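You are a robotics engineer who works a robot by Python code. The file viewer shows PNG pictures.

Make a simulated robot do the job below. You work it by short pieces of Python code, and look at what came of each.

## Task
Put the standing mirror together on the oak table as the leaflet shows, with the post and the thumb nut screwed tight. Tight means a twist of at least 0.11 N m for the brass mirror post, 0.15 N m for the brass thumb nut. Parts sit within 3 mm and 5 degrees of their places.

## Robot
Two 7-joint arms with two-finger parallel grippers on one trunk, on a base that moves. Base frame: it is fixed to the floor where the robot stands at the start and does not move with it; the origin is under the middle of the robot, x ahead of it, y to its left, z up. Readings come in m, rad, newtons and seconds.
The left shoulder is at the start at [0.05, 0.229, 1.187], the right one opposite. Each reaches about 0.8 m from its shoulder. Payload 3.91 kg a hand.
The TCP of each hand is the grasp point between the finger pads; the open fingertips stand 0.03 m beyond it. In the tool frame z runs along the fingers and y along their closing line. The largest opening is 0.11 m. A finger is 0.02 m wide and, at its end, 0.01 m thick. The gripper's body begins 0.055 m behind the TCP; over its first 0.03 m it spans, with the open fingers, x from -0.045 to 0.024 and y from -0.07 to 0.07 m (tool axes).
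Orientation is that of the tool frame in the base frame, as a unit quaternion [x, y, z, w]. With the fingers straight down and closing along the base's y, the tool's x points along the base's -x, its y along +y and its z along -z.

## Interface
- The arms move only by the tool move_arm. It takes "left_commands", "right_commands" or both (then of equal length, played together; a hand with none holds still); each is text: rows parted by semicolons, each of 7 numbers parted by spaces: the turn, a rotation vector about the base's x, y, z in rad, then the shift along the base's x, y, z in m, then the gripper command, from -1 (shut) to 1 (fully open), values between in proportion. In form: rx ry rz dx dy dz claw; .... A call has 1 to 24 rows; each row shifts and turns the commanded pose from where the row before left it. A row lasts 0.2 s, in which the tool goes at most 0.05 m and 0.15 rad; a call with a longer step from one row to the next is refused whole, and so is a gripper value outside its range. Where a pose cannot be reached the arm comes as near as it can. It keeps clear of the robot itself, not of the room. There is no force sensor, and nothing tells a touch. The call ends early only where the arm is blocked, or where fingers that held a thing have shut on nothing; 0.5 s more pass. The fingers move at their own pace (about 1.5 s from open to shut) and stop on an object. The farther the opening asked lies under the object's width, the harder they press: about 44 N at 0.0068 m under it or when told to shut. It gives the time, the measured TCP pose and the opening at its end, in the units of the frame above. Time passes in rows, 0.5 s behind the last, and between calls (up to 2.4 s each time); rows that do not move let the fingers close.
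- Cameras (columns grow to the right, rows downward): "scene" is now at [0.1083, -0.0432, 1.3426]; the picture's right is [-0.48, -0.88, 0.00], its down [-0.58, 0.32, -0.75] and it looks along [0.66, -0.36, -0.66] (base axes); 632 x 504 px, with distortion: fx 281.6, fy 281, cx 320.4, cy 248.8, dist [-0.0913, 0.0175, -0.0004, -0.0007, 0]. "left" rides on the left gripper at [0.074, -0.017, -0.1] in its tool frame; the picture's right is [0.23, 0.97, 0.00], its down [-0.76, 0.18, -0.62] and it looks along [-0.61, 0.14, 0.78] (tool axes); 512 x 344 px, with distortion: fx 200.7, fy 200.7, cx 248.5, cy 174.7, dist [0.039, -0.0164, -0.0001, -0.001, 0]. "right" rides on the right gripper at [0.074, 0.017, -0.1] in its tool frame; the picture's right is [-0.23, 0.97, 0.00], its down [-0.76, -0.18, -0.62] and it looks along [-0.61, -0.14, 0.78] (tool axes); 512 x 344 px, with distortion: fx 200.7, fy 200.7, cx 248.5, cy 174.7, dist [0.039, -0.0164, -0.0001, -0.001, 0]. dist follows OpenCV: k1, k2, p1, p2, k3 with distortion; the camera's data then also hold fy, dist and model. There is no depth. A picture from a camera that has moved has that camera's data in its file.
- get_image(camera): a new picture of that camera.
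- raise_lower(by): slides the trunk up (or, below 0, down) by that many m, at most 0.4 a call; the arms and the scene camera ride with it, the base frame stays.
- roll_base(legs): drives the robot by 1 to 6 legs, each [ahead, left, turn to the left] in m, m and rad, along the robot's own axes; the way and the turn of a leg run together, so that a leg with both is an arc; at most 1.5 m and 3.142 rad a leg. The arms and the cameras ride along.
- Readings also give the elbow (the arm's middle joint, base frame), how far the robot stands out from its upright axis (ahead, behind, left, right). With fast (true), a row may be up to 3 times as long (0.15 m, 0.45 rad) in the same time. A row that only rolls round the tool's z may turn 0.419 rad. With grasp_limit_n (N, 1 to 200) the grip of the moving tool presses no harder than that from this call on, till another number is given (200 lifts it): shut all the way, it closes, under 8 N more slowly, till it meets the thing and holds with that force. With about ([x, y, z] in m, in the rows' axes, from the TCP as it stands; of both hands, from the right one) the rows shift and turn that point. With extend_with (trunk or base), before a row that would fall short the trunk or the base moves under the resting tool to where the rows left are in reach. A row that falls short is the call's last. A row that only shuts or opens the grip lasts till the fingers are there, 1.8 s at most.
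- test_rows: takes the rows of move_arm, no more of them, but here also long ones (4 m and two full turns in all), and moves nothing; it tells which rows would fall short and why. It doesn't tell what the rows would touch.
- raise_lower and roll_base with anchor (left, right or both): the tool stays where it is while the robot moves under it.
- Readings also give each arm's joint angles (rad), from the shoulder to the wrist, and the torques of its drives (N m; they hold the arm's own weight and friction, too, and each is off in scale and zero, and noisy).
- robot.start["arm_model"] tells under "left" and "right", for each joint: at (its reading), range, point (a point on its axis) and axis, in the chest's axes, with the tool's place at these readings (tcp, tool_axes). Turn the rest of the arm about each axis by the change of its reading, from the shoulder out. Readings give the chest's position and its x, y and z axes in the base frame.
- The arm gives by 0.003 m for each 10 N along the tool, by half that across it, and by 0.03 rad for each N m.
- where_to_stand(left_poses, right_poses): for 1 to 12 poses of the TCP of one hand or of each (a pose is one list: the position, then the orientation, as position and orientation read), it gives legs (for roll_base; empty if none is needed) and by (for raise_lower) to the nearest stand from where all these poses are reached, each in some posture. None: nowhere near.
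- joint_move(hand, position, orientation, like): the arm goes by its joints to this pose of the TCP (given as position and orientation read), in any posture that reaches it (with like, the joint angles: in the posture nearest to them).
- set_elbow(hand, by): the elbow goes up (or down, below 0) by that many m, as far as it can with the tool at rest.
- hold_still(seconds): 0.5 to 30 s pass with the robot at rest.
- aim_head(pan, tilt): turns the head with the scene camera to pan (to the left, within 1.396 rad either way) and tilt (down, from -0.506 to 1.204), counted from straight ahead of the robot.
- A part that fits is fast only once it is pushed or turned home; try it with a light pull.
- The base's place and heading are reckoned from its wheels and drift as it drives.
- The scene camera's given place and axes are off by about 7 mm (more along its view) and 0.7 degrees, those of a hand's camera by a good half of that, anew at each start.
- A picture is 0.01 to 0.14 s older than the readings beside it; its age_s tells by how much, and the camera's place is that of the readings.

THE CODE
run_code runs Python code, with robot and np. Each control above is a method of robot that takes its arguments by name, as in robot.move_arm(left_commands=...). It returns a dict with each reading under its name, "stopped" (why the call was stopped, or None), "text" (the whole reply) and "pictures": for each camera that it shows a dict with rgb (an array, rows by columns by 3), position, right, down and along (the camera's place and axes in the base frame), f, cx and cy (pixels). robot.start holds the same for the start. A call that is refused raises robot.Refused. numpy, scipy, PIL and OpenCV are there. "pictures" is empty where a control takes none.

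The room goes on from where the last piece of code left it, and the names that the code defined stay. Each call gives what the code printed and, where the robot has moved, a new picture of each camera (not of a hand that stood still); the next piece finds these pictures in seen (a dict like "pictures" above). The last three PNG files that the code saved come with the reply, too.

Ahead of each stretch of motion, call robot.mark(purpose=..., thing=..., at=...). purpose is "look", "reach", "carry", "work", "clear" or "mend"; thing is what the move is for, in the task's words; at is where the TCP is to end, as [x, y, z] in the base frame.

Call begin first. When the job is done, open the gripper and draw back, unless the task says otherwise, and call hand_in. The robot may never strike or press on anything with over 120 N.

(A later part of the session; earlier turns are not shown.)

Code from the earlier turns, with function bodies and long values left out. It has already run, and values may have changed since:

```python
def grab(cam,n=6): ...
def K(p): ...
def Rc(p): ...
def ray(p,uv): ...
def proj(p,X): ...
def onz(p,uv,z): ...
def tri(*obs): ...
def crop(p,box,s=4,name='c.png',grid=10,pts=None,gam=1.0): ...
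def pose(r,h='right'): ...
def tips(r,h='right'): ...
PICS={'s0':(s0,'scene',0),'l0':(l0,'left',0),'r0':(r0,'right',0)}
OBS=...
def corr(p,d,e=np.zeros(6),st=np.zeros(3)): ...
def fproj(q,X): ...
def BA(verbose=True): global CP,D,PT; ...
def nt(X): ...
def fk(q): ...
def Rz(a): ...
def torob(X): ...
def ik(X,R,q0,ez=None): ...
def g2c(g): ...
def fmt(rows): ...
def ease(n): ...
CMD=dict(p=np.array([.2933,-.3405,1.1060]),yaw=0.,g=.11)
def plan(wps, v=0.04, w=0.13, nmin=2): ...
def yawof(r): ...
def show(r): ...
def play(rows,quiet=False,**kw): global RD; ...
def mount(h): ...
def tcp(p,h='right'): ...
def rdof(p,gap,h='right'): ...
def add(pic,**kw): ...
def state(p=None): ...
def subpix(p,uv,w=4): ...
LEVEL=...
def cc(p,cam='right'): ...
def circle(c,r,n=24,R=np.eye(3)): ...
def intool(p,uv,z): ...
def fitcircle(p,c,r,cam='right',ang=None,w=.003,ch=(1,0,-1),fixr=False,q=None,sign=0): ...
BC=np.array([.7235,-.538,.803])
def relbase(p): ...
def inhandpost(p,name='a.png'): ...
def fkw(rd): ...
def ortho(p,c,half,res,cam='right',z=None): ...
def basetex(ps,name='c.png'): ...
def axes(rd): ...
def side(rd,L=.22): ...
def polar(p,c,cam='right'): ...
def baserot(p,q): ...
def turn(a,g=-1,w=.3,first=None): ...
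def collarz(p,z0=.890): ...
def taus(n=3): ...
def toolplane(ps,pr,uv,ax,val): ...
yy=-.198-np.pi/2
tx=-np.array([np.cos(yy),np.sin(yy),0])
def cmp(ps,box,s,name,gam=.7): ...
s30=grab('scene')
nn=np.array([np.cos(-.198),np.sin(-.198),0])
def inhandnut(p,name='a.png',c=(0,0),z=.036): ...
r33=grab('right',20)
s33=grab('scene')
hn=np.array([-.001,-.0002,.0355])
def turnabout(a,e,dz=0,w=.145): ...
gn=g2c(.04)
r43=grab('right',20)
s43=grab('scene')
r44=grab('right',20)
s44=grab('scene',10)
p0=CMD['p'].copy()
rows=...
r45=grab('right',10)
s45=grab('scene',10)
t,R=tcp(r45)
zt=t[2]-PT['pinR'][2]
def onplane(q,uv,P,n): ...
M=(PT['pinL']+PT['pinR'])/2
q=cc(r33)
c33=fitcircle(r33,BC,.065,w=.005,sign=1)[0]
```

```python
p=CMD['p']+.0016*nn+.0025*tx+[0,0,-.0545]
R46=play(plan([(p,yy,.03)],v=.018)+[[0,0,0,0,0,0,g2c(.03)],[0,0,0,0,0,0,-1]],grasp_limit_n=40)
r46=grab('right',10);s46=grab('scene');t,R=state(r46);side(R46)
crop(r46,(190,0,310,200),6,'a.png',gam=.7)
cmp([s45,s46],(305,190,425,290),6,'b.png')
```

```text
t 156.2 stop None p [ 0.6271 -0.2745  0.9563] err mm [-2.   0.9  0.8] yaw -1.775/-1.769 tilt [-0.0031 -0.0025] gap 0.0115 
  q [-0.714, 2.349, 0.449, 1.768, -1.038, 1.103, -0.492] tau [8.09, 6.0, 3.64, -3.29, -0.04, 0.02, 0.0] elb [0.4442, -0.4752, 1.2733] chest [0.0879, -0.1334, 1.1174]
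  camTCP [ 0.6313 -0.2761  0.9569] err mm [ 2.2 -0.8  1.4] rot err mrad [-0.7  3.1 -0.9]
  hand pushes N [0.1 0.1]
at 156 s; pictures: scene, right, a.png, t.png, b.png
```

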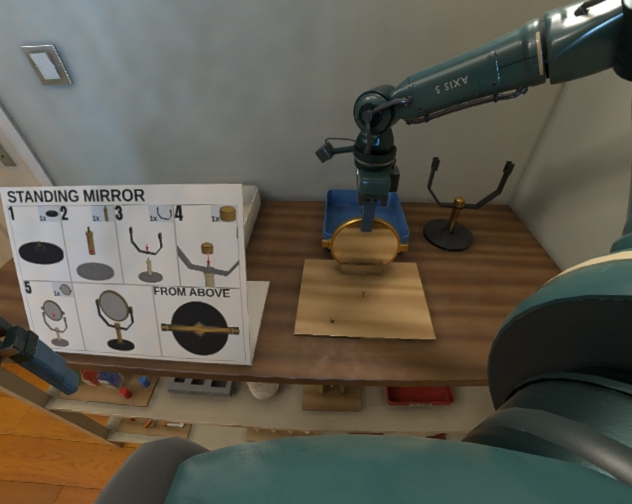

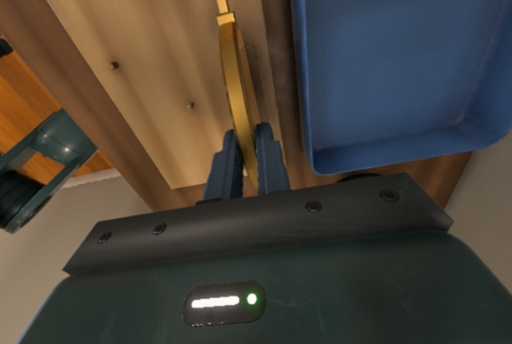

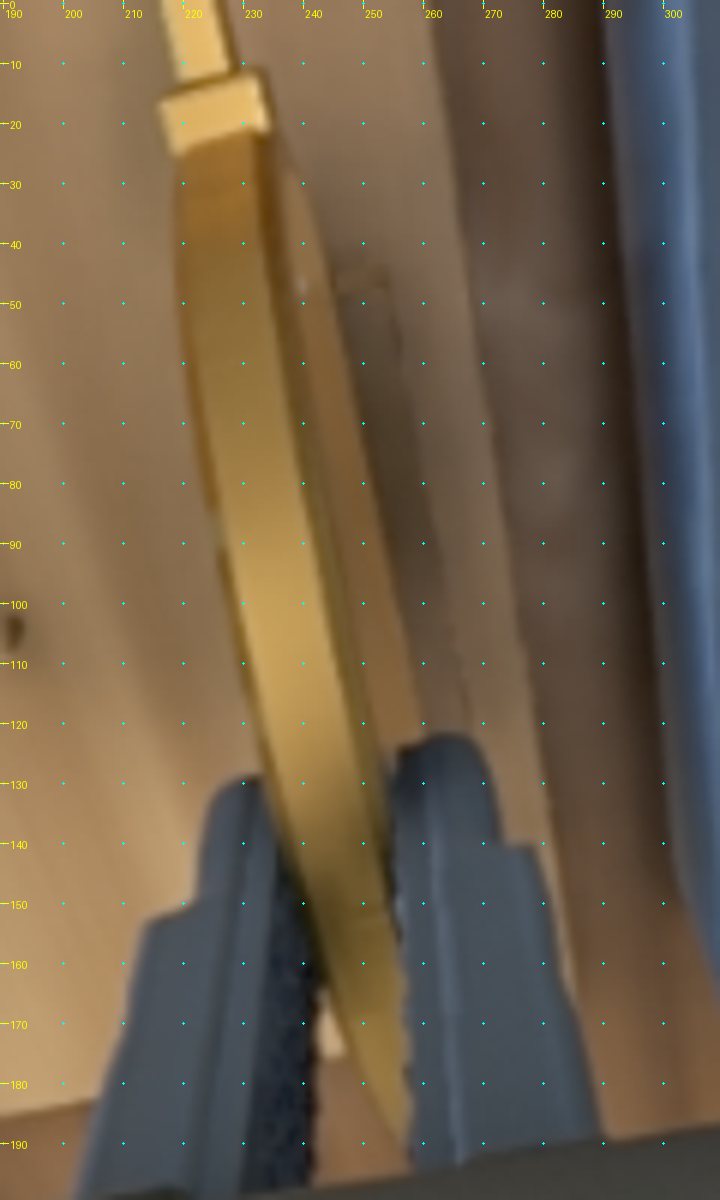

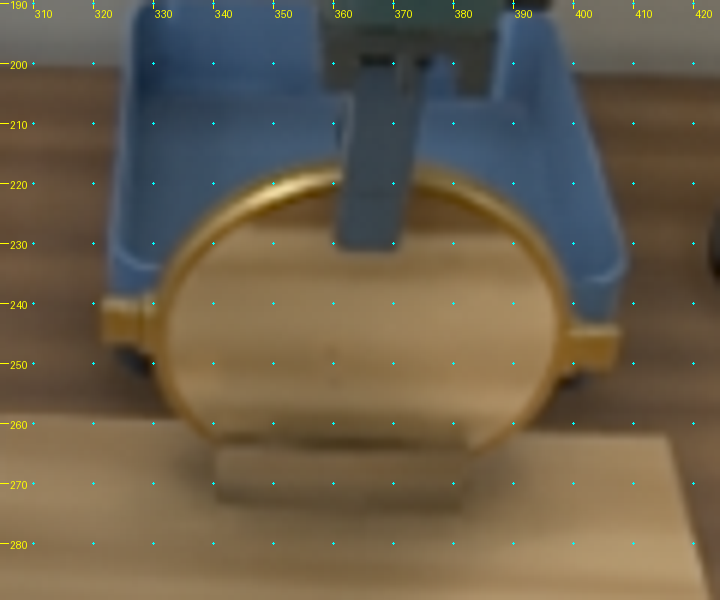

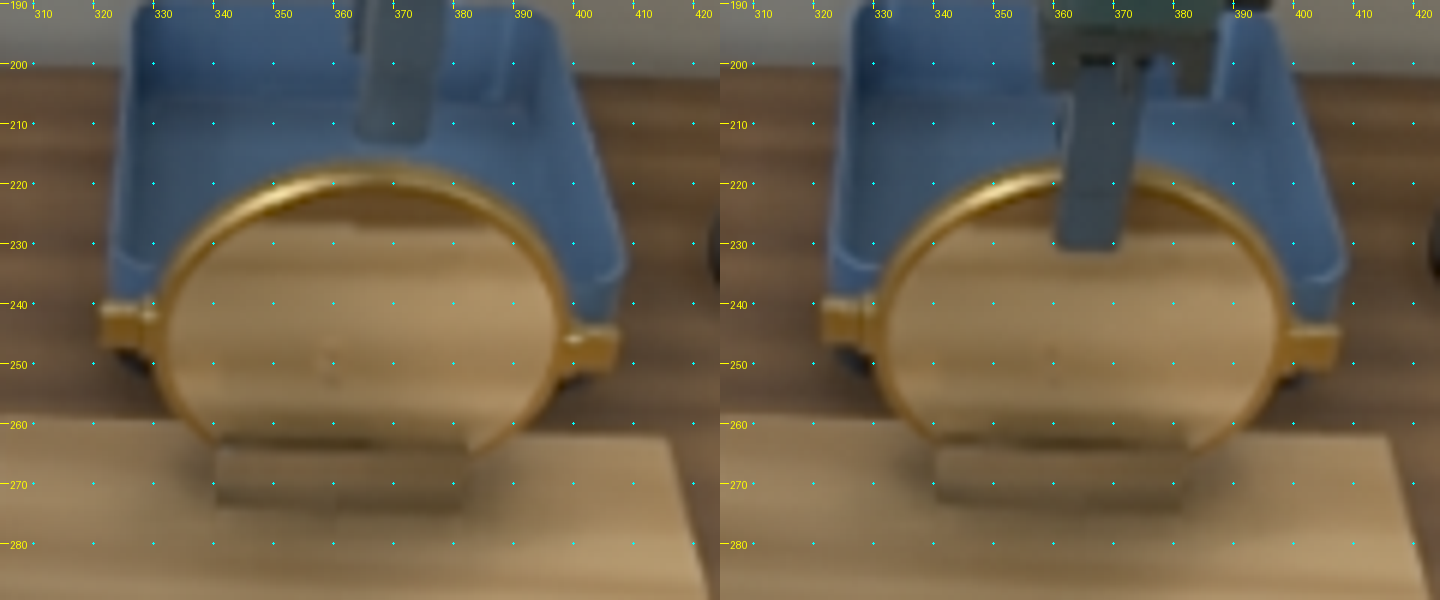

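```python
print([intool(r46,uv,.073) for uv in((215.3,16),(232.7,10.9),(224,13.4))])
PC=np.array([.7240,-.5383,0]);H=PC+.005*tx
robot.mark(purpose='carry',thing='mirror',at=[float(H[0]),float(H[1]),1.076])
CMD['g']=0;p0=CMD['p'].copy()
rows=plan([((p0[0],p0[1],1.01),yy,0),((.622,-.36,1.085),yy,0),((.645,-.49,1.118),yy,0),((H[0],H[1],1.114),yy,0)],v=.029)
print(len(rows),robot.test_rows(right_commands=fmt(rows))['text'])
print((p0+np.cumsum(np.array(rows)[:,3:6],0)).round(3))
```

```text
[array([ 0.0723, -0.0071,  0.073 ]), array([0.0722, 0.0052, 0.073 ]), array([ 0.0723, -0.0009,  0.073 ])]
22 every row is in reach
[[ 0.629 -0.275  0.96 ]
 [ 0.629 -0.275  0.969]
 [ 0.629 -0.275  0.982]
 [ 0.629 -0.275  0.997]
 [ 0.629 -0.275  1.013]
 [ 0.628 -0.281  1.029]
 [ 0.627 -0.296  1.046]
 [ 0.624 -0.317  1.062]
 [ 0.623 -0.341  1.076]
 [ 0.622 -0.364  1.087]
 [ 0.623 -0.388  1.096]
 [ 0.626 -0.415  1.104]
 [ 0.631 -0.441  1.111]
 [ 0.636 -0.465  1.116]
 [ 0.643 -0.484  1.118]
 [ 0.651 -0.498  1.118]
 [ 0.664 -0.509  1.118]
 [ 0.681 -0.518  1.117]
 [ 0.697 -0.525  1.116]
 [ 0.71  -0.529  1.115]
 [ 0.72  -0.532  1.115]
 [ 0.725 -0.533  1.114]]
at 156 s; pictures: scene
```

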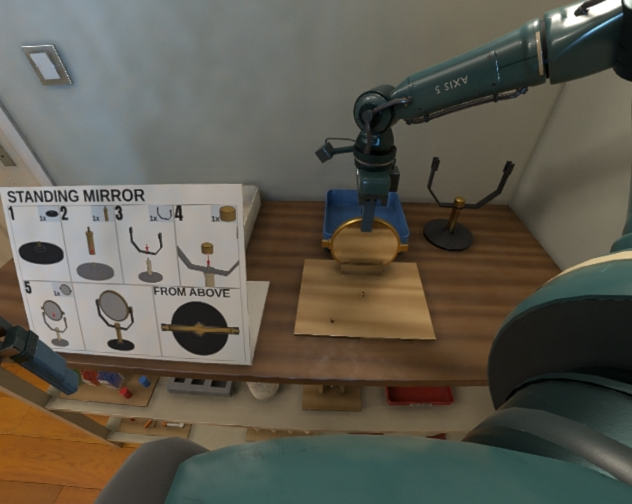

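```python
H=PC+.0037*tx
rows=plan([((p0[0],p0[1],1.01),yy,0),((.622,-.36,1.085),yy,0),((.645,-.49,1.118),yy,0),((H[0],H[1],1.114),yy,0)],v=.029)
R47=play(rows)
r47=grab('right',10);s47=grab('scene',10);t,R=state(r47);side(R47);c=relbase(r47)
crop(r47,(195,0,275,60),14,'a.png',gam=.55,grid=5)
crop(s47,(405,95,545,235),8,'b.png',gam=.7)
```

```text
t 161.1 stop None p [ 0.7244 -0.5336  1.1173] err mm [-0.3  1.1  3.3] yaw -1.773/-1.769 tilt [-0.0031 -0.0025] gap 0.0114 
  q [-0.674, 2.231, 0.422, 0.775, -0.97, 1.695, -1.408] tau [8.8, 11.25, 2.85, -3.62, -0.08, -0.05, 0.06] elb [0.4303, -0.5046, 1.2589] chest [0.0882, -0.1328, 1.1167]
  camTCP [ 0.725  -0.5333  1.1164] err mm [0.2 1.4 2.4] rot err mrad [ 0.9  3.1 -1.4]
  hand pushes N [ 0.4 -0.2]
  base seen [ 0.7233 -0.5371  0.803 ] 0.0652 51  TCP rel base mm [1.7 3.8] z by size 1.1152
at 161 s; pictures: scene, right, a.png, b.png
```

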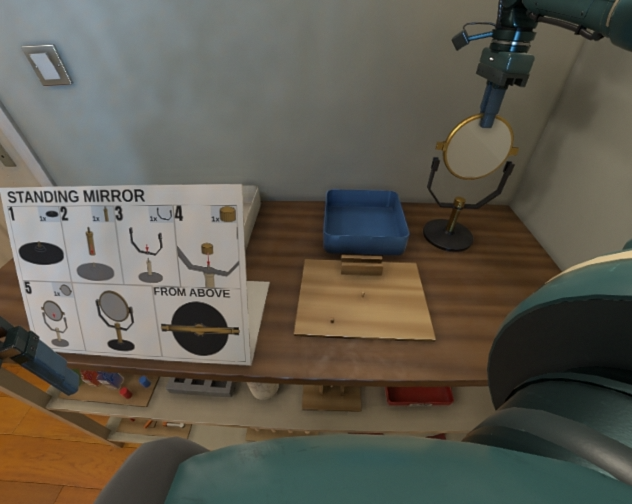

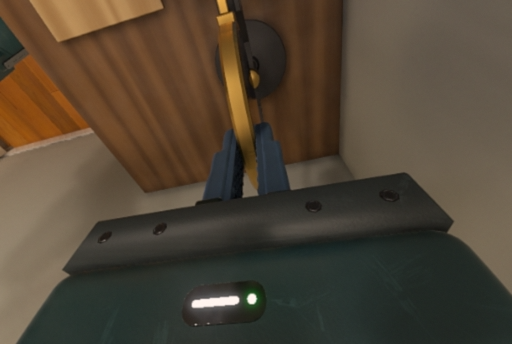

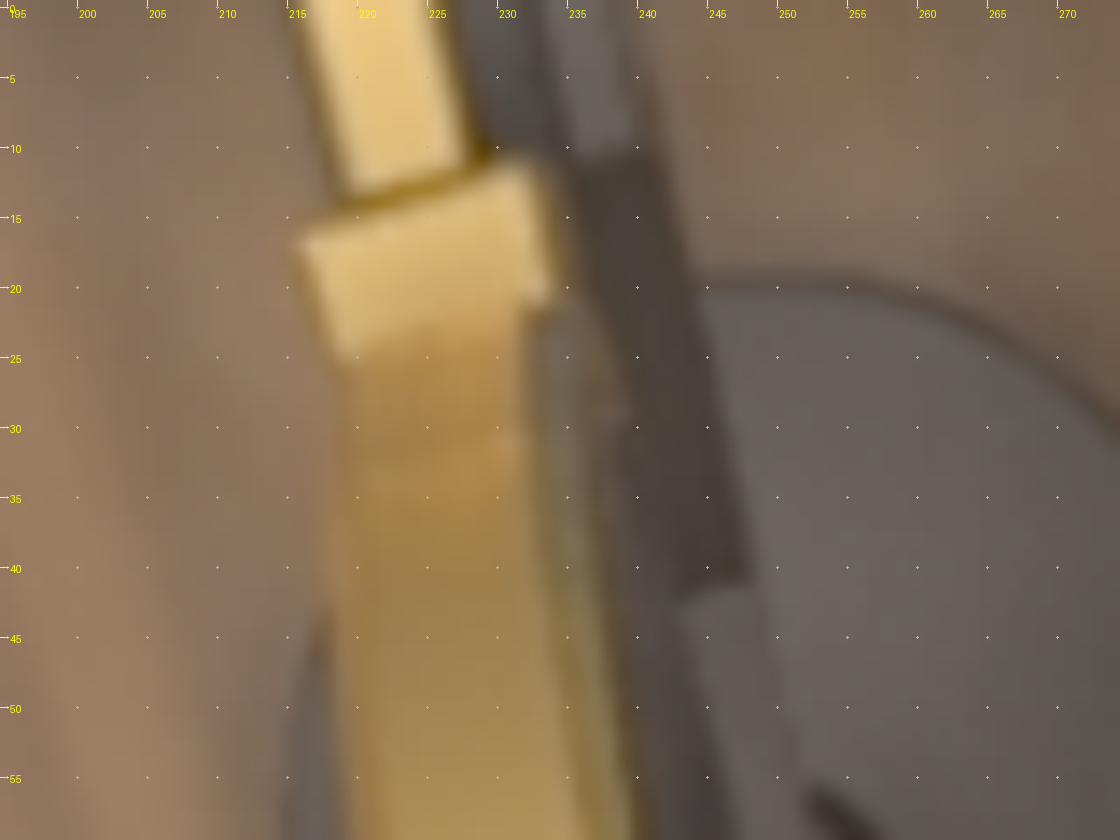

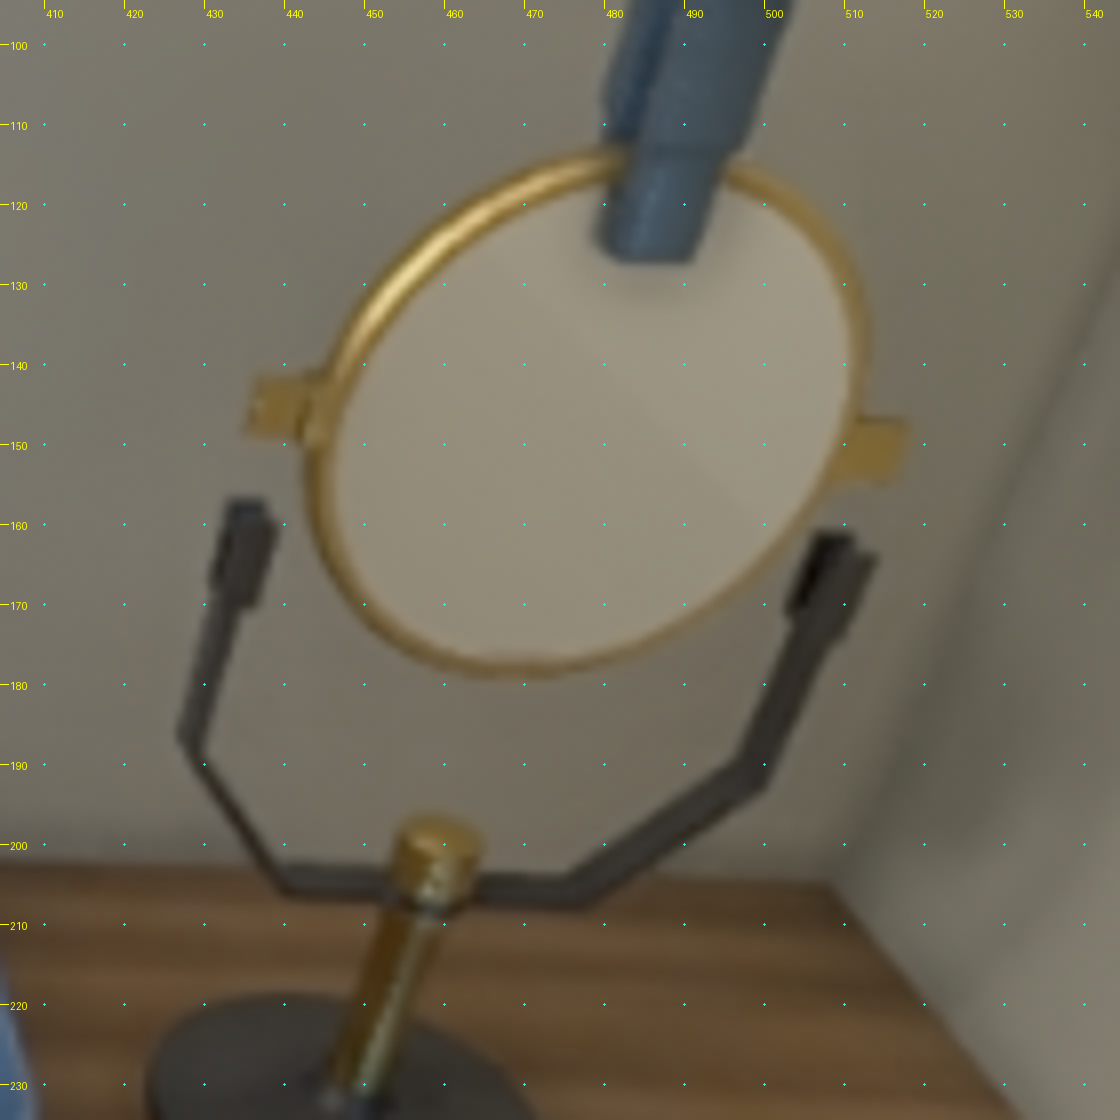

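```python
zf=1.1155-1.008
print('fork',[intool(r47,uv,zf) for uv in((235.3,11.3),(241,10),(233,0),(238.8,0))])
print('tab',[intool(r47,uv,.073) for uv in((215.3,16),(232.7,10.7),(218.8,13.5),(228,11.2))])
print('bend',intool(r47,(248,41),1.1155-.893),'base in tool',(R.T@(c-t)).round(4),'post top',(R.T@(np.r_[c[:2],1.008]-t)).round(4))
# yoke direction after tightening, from r44 / r43
for nme,p,uvs in(('r44',r44,None),('r43',r43,None)):
    cb=fitcircle(p,BC,.065,w=.005,sign=1)[0]
    X=np.array([cb+a*tx+b*nn+[0,0,z-.803] for a,z,w in((.0438,.893,.007),(.0766,.984,.009),(.0873,.984,.009),(.0795,.935,.007)) for b in(-w,w)])
    crop(p,(0,20,260,210),5,nme+'.png',gam=.5,pts=fproj(cc(p),X))
cmp([s30,s33,s45],(420,145,520,215),5,'a.png')
```

```text
fork [array([0.0719, 0.0049, 0.1075]), array([0.0716, 0.0096, 0.1075]), array([0.0788, 0.005 , 0.1075]), array([0.0778, 0.0094, 0.1075])]
tab [array([ 0.0723, -0.0071,  0.073 ]), array([0.0723, 0.0052, 0.073 ]), array([ 0.073 , -0.0044,  0.073 ]), array([0.0728, 0.0021, 0.073 ])]
bend [0.0395 0.0071 0.2225] base in tool [-0.0042  0.0001  0.3134] post top [-0.0041 -0.0005  0.1084]
at 161 s; pictures: r43.png, t.png, a.png
```

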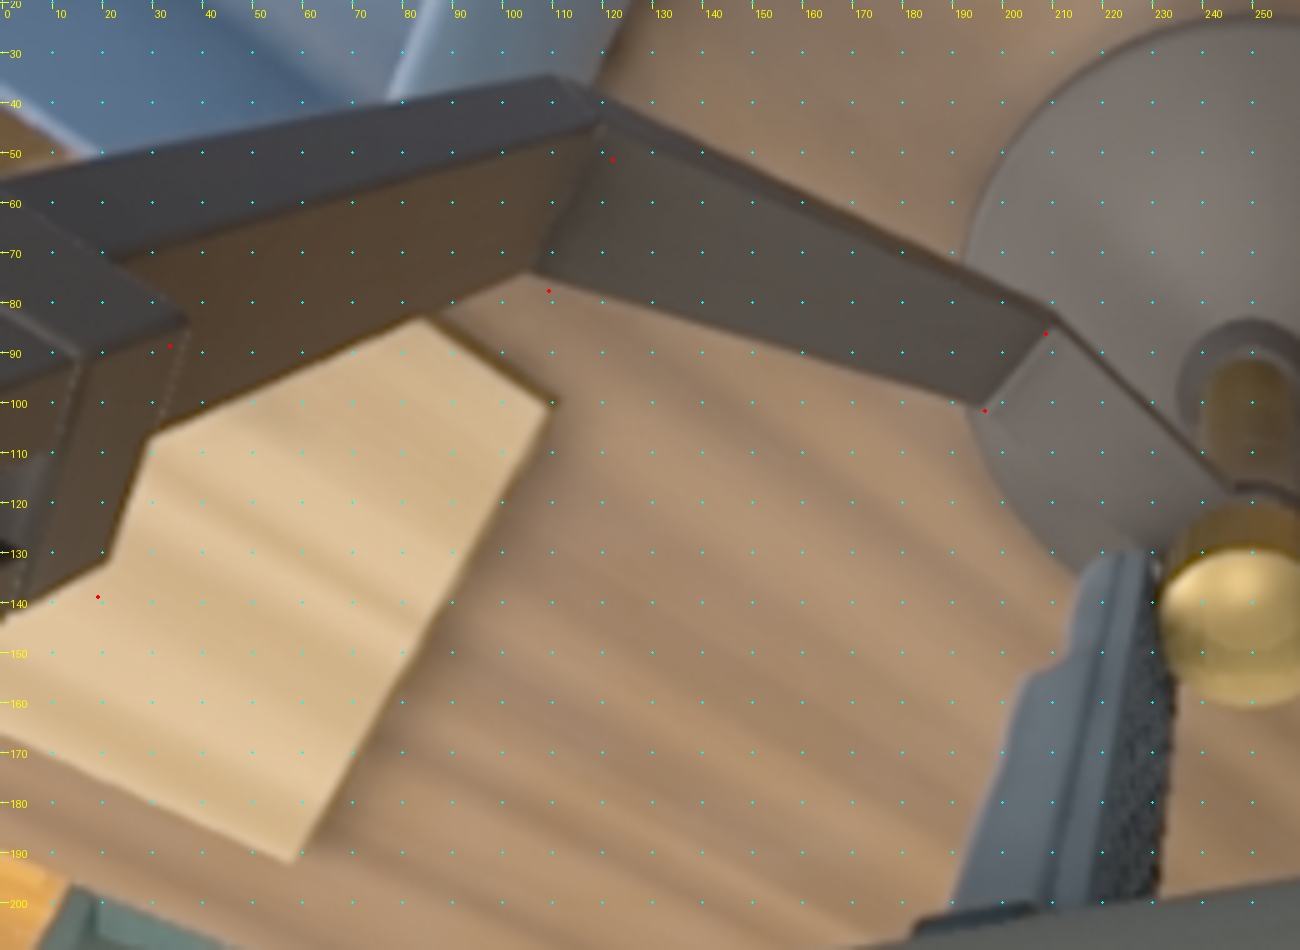

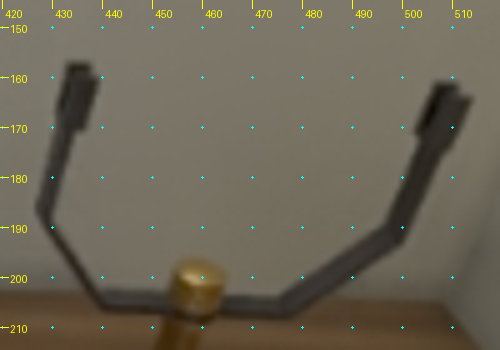

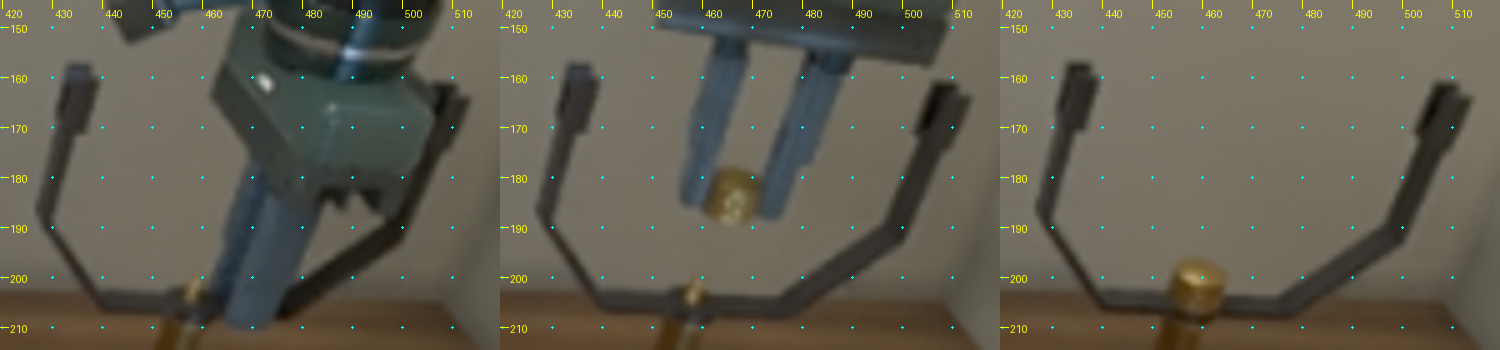

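```python
R48=play(plan([(CMD['p']-.001*tx+.0003*nn+[0,0,-.0135],yy-.01,0)],v=.005))
r48=grab('right',10);s48=grab('scene',10);t,R=state(r48);side(R48);c=relbase(r48)
print('post top',(R.T@(np.r_[c[:2],1.008]-t)).round(4))
def nearfork(p,zf,name='a.png'):
    t,R=tcp(p);X=np.array([t+R@[x,y,zf] for x in(.072,.073,.074) for y in(.004,.008)])
    crop(p,(205,0,255,35),24,name,gam=.55,grid=5,pts=fproj(cc(p),X))
nearfork(r48,.094)
crop(s48,(415,125,535,195),11,'b.png',gam=.7)
```

```text
t 162.1 stop None p [ 0.7241 -0.5347  1.1032] err mm [-0.7  1.   2.7] yaw -1.782/-1.779 tilt [-0.0041  0.0019] gap 0.0112 
  q [-0.674, 2.21, 0.412, 0.812, -0.976, 1.663, -1.388] tau [8.11, 12.01, 3.24, -4.19, 0.04, 0.03, -0.05] elb [0.428, -0.5131, 1.2576] chest [0.0882, -0.133, 1.1167]
  camTCP [ 0.7253 -0.5364  1.1027] err mm [ 0.5 -0.7  2.2] rot err mrad [-0.6  3.8 -1.8]
  hand pushes N [0.1 0.4]
  base seen [ 0.7243 -0.5386  0.803 ] 0.065 51  TCP rel base mm [1.  2.2] z by size 1.1027
post top [-0.0022 -0.0002  0.0947]
at 162 s; pictures: scene, right, a.png, b.png
```

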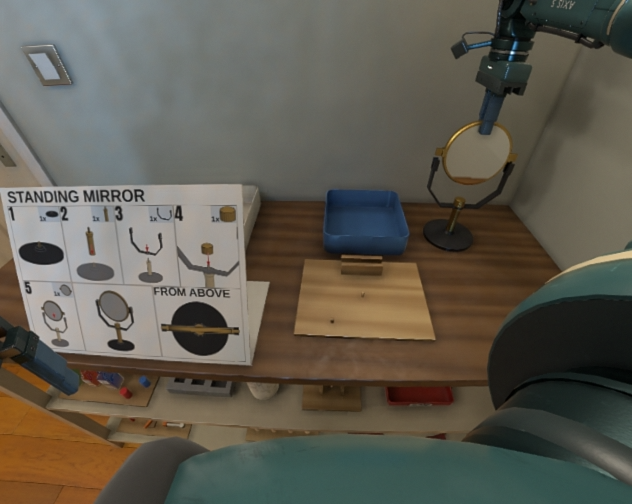

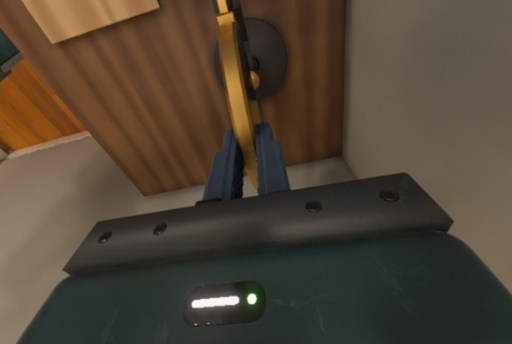

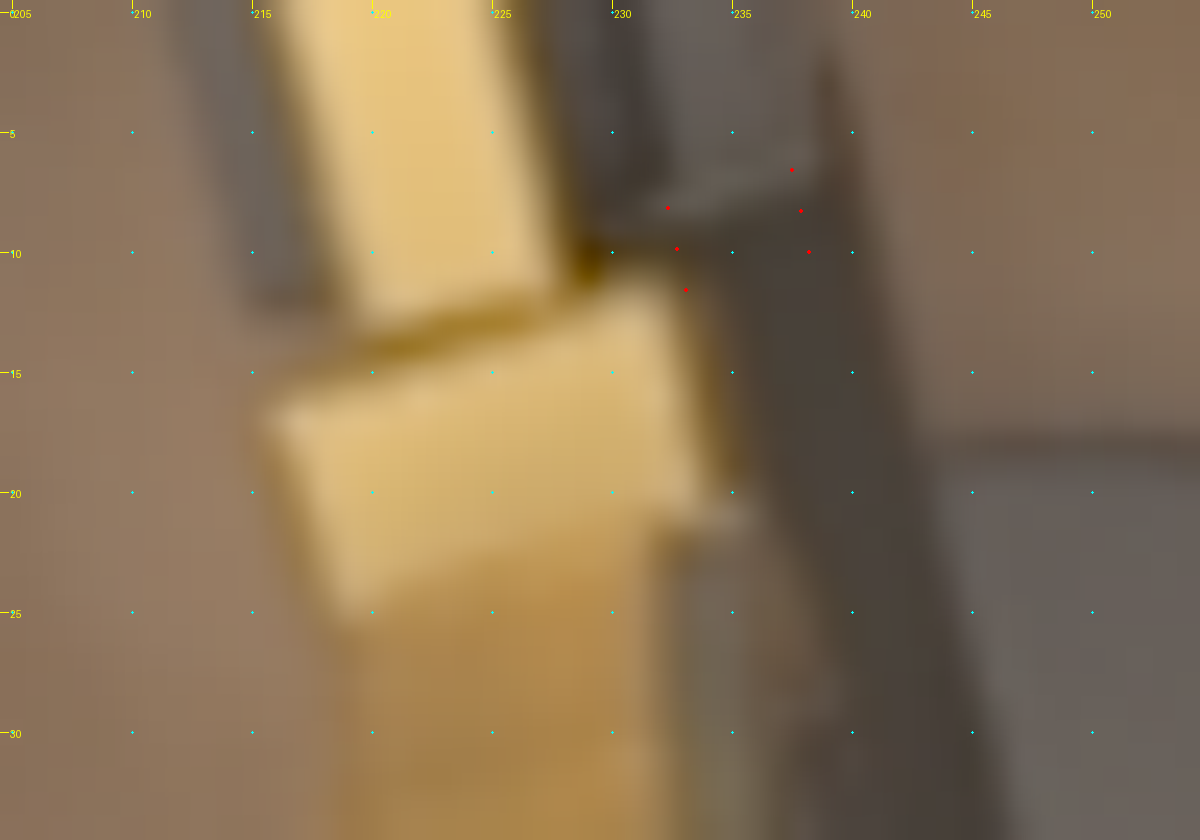

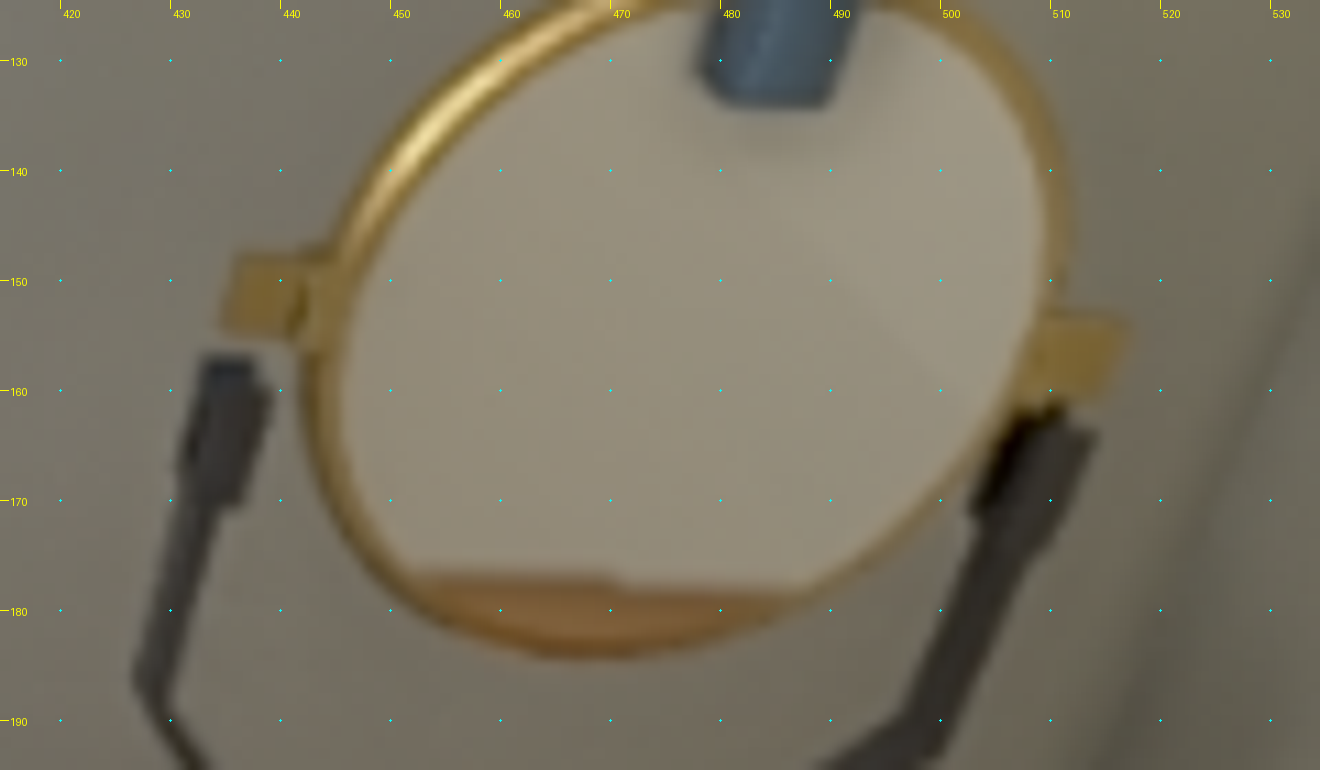

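```python
v=.0005*nn+.0002*tx
R49=play([[0,0,0,v[0],v[1],-.002,-1]]+[[0,0,0,0,0,-.0018,-1]]*5)
r49=grab('right',10);s49=grab('scene',10);t,R=state(r49);side(R49);c=relbase(r49)
print('post top',(R.T@(np.r_[c[:2],1.008]-t)).round(4))
nearfork(r49,.083)
crop(s49,(415,125,535,195),11,'b.png',gam=.7)
```

```text
t 163.7 stop None p [ 0.7239 -0.5331  1.0914] err mm [-1.5  2.5  1.9] yaw -1.783/-1.779 tilt [-0.0056  0.0006] gap 0.0112 
  q [-0.675, 2.196, 0.405, 0.846, -0.981, 1.635, -1.368] tau [8.1, 12.41, 3.26, -3.71, 0.03, -0.13, -0.02] elb [0.4293, -0.5143, 1.2522] chest [0.0881, -0.1329, 1.1167]
  camTCP [ 0.7257 -0.5352  1.0914] err mm [0.4 0.4 1.9] rot err mrad [-1.5  5.4 -1.9]
  hand pushes N [0.8 0.3]
  base seen [ 0.7241 -0.5391  0.803 ] 0.0652 56  TCP rel base mm [1.6 3.9] z by size 1.0902
post top [-0.004  -0.0003  0.0834]
at 164 s; pictures: scene, right, a.png, b.png
```

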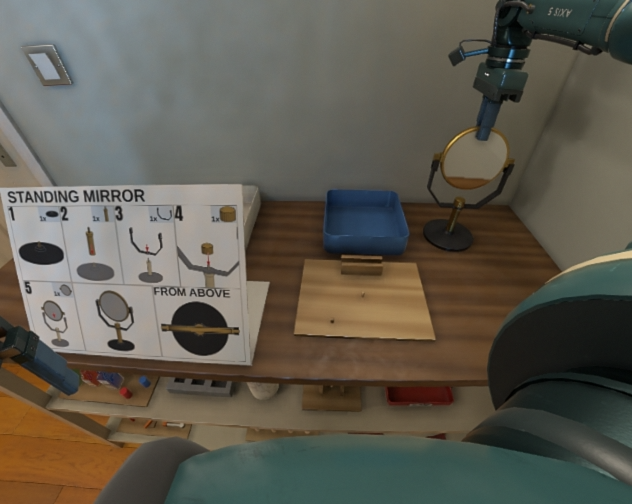

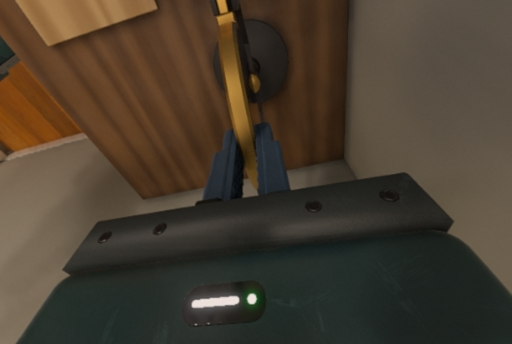

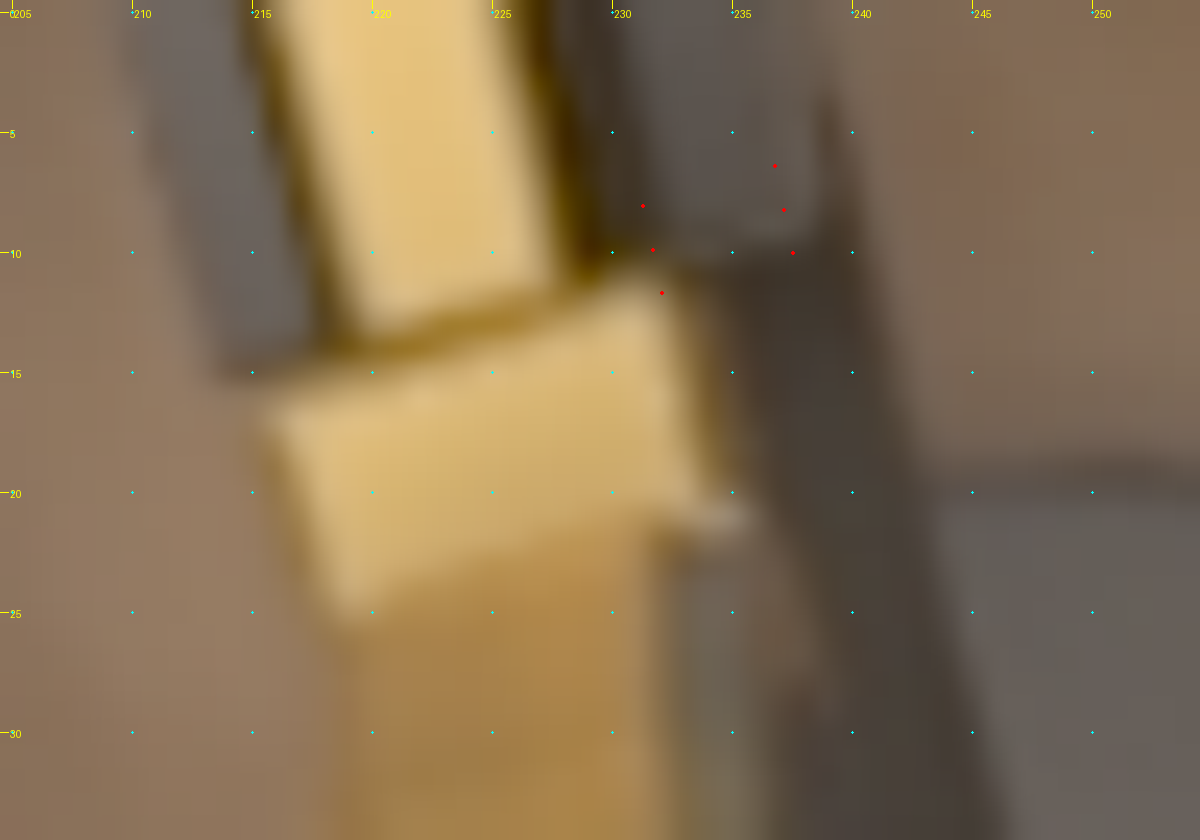

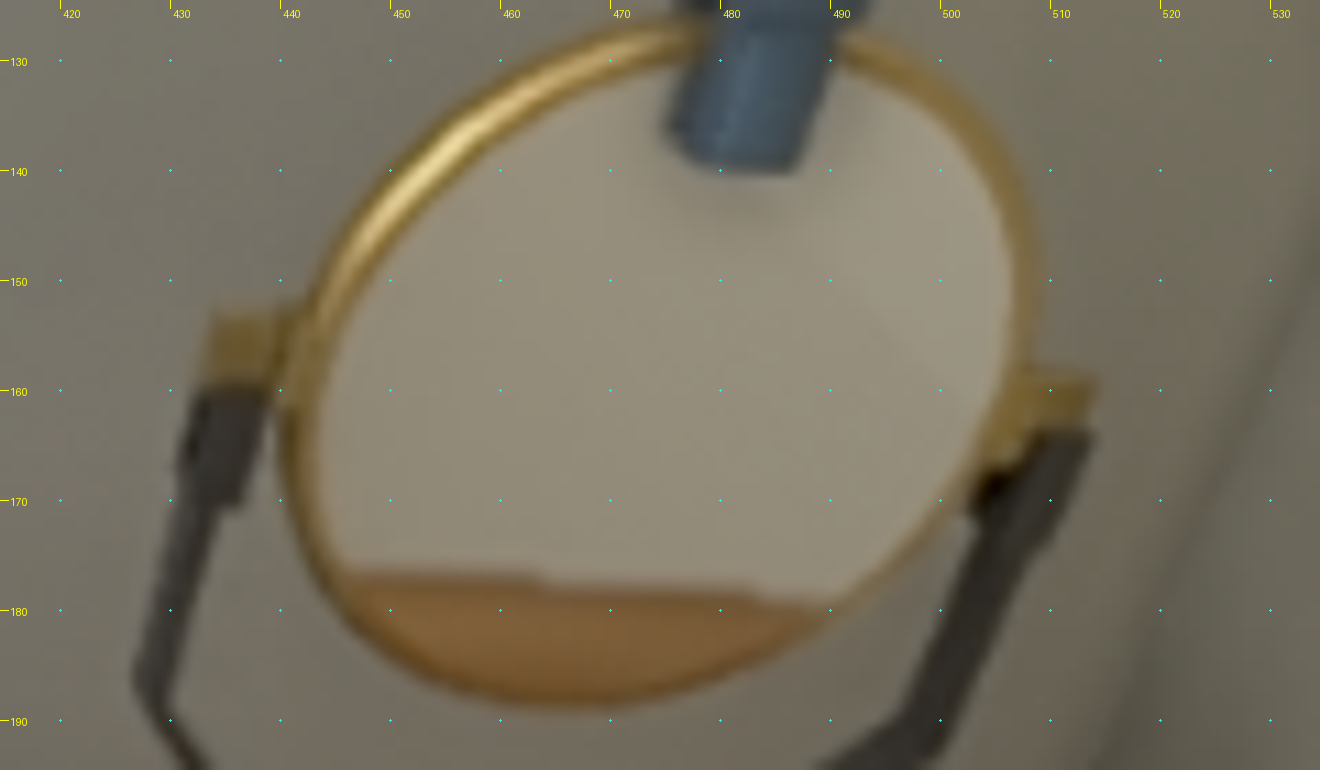

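```python
print('slot floor',onplane(cc(r33),(394,96),c33-.009*nn,nn),onplane(cc(r33),(394,96),c33+.0766*tx,tx))
robot.mark(purpose='work',thing='mirror',at=[.7253,-.536,1.075])
v=-.0004*tx
R50=play([[0,0,0,v[0],v[1],-.0015,-1]]+[[0,0,0,0,0,-.002,-1]]*7)
r50=grab('right',10);s50=grab('scene',10);t,R=state(r50);side(R50);c=relbase(r50)
nearfork(r50,.069)
crop(s50,(415,125,535,215),11,'b.png',gam=.7)
```

```text
slot floor [ 0.72993016 -0.45999392  0.98869838] [ 0.73003163 -0.45994387  0.98854809]
t 165.6 stop None p [ 0.7245 -0.5322  1.0791] err mm [-0.8  3.8  5.1] yaw -1.783/-1.779 tilt [-0.004 -0.011] gap 0.0112 
  q [-0.677, 2.18, 0.394, 0.885, -0.991, 1.602, -1.351] tau [7.41, 10.32, 2.52, -3.31, 0.04, -0.19, -0.04] elb [0.4267, -0.5183, 1.2499] chest [0.0878, -0.1324, 1.1168]
  camTCP [ 0.7259 -0.5351  1.0774] err mm [0.6 0.9 3.4] rot err mrad [-11.6   4.9  -1.6]
  hand pushes N [1.1 0.4]
  base seen [ 0.7246 -0.5399  0.803 ] 0.065 58  TCP rel base mm [1.3 4.8] z by size 1.0774
at 166 s; pictures: scene, right, a.png, b.png
```

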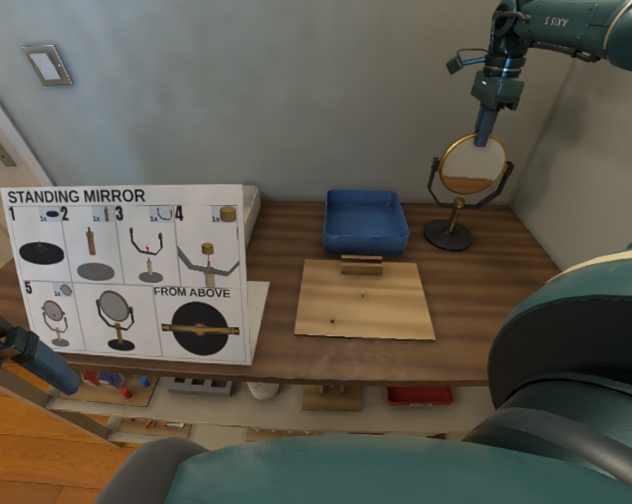

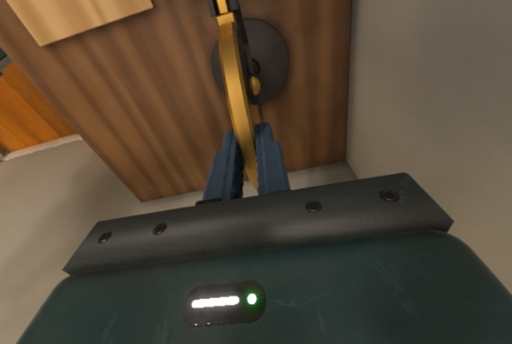

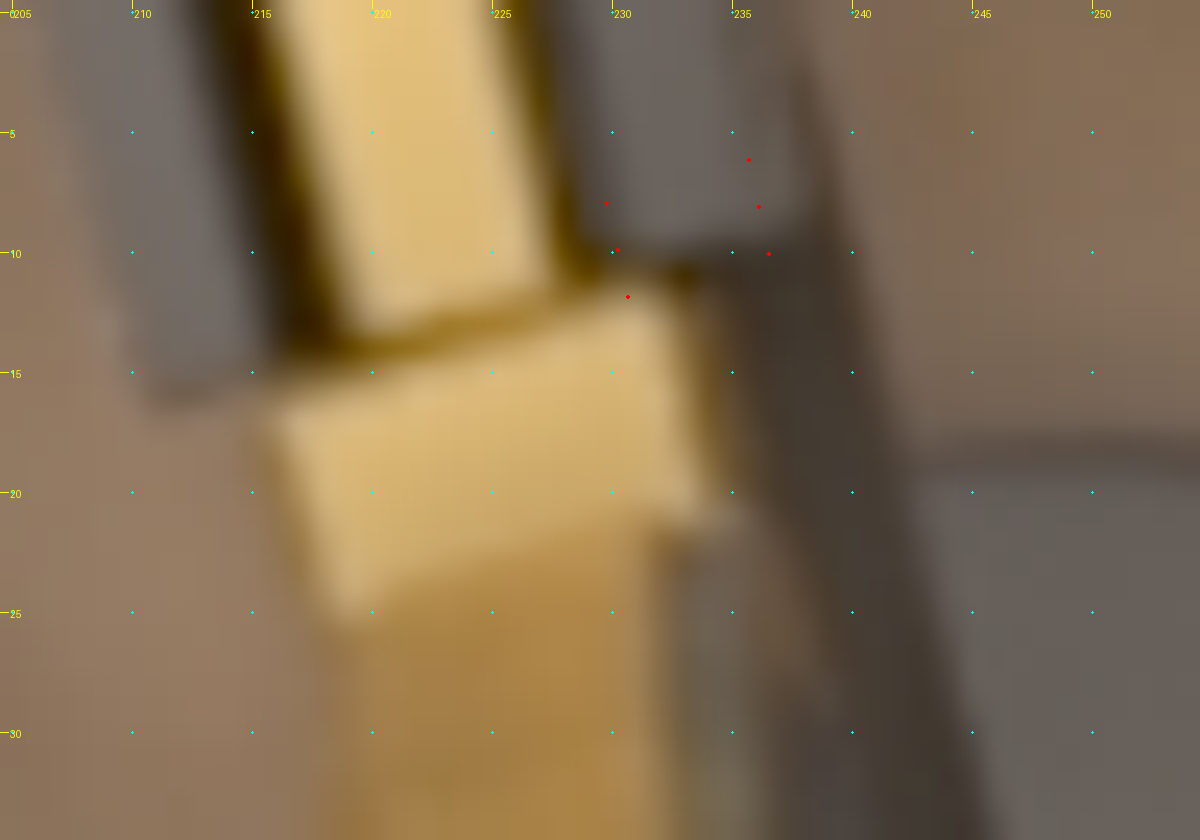

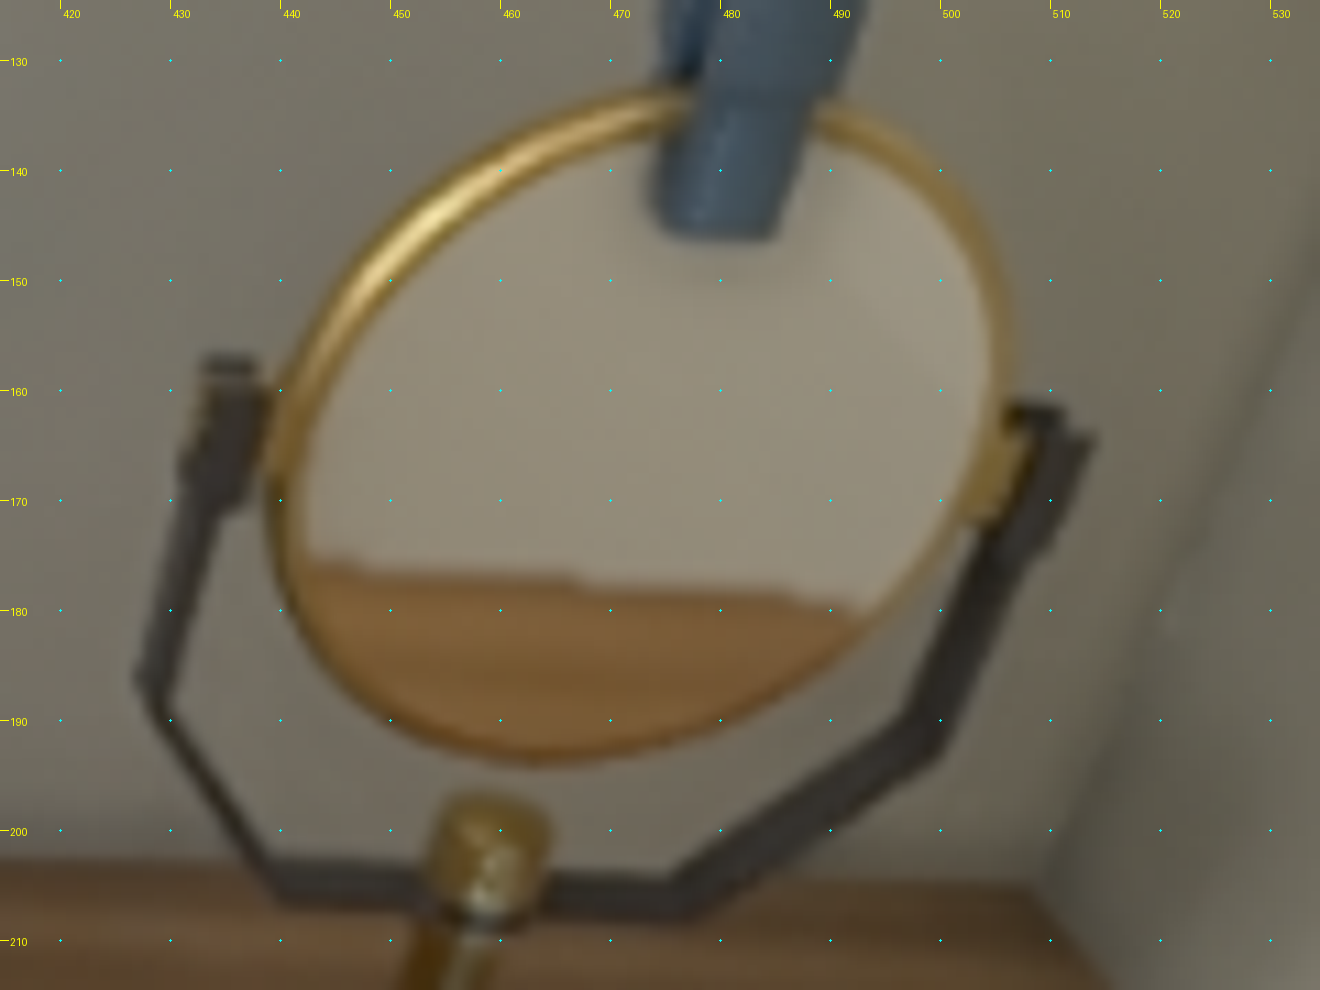

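```python
R51=play([[0,0,0,0,0,-.002,-1]]*3)
r51=grab('right',10);s51=grab('scene',10);t,R=state(r51);side(R51);c=relbase(r51)
def wrench(rd,ref):
    A=axes(rd);_,_,pts=fk(rd['right_joint angles']);C=np.array(rd['chest axes']).T;tc=fk(rd['right_joint angles'])[0]
    J=np.array([np.r_[np.cross(a,C@(tc-p)),a] for a,p in zip(A,pts)]);d=np.array(rd['right_joint torques'])-ref['right_joint torques']
    w=1/np.array([.4,.4,.3,.3,.08,.08,.05]);W=np.linalg.lstsq(np.vstack([J*w[:,None],np.c_[np.zeros((3,3)),np.eye(3)*2]]),np.r_[d*w,0,0,0],rcond=None)[0];print('  wrench',W.round(2))
wrench(R50,R49);wrench(R51,R49)
nearfork(r51,.069)
cmp([s50,s51],(415,125,525,255),7,'b.png')
```

```text
t 166.4 stop None p [ 0.7233 -0.5319  1.0773] err mm [-2.   4.1  9.3] yaw -1.786/-1.779 tilt [-0.0021 -0.0197] gap 0.0112 
  q [-0.677, 2.182, 0.391, 0.894, -0.997, 1.593, -1.342] tau [4.91, 6.72, 1.75, -1.69, 0.49, -0.25, -0.07] elb [0.4267, -0.5149, 1.2478] chest [0.0875, -0.1341, 1.1166]
  camTCP [ 0.726  -0.5336  1.0775] err mm [0.7 2.4 9.5] rot err mrad [-21.7   2.2  -3.1]
  hand pushes N [1.3 2.4]
  base seen [ 0.7249 -0.5391  0.803 ] 0.0653 62  TCP rel base mm [1.1 5.5] z by size 1.0758
  wrench [-2.33 -1.36 -3.56  0.27 -0.49  0.03]
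  wrench [ -5.61  -1.29 -11.89   0.7   -1.16   0.08]
at 166 s; pictures: scene, a.png, t.png, b.png
```

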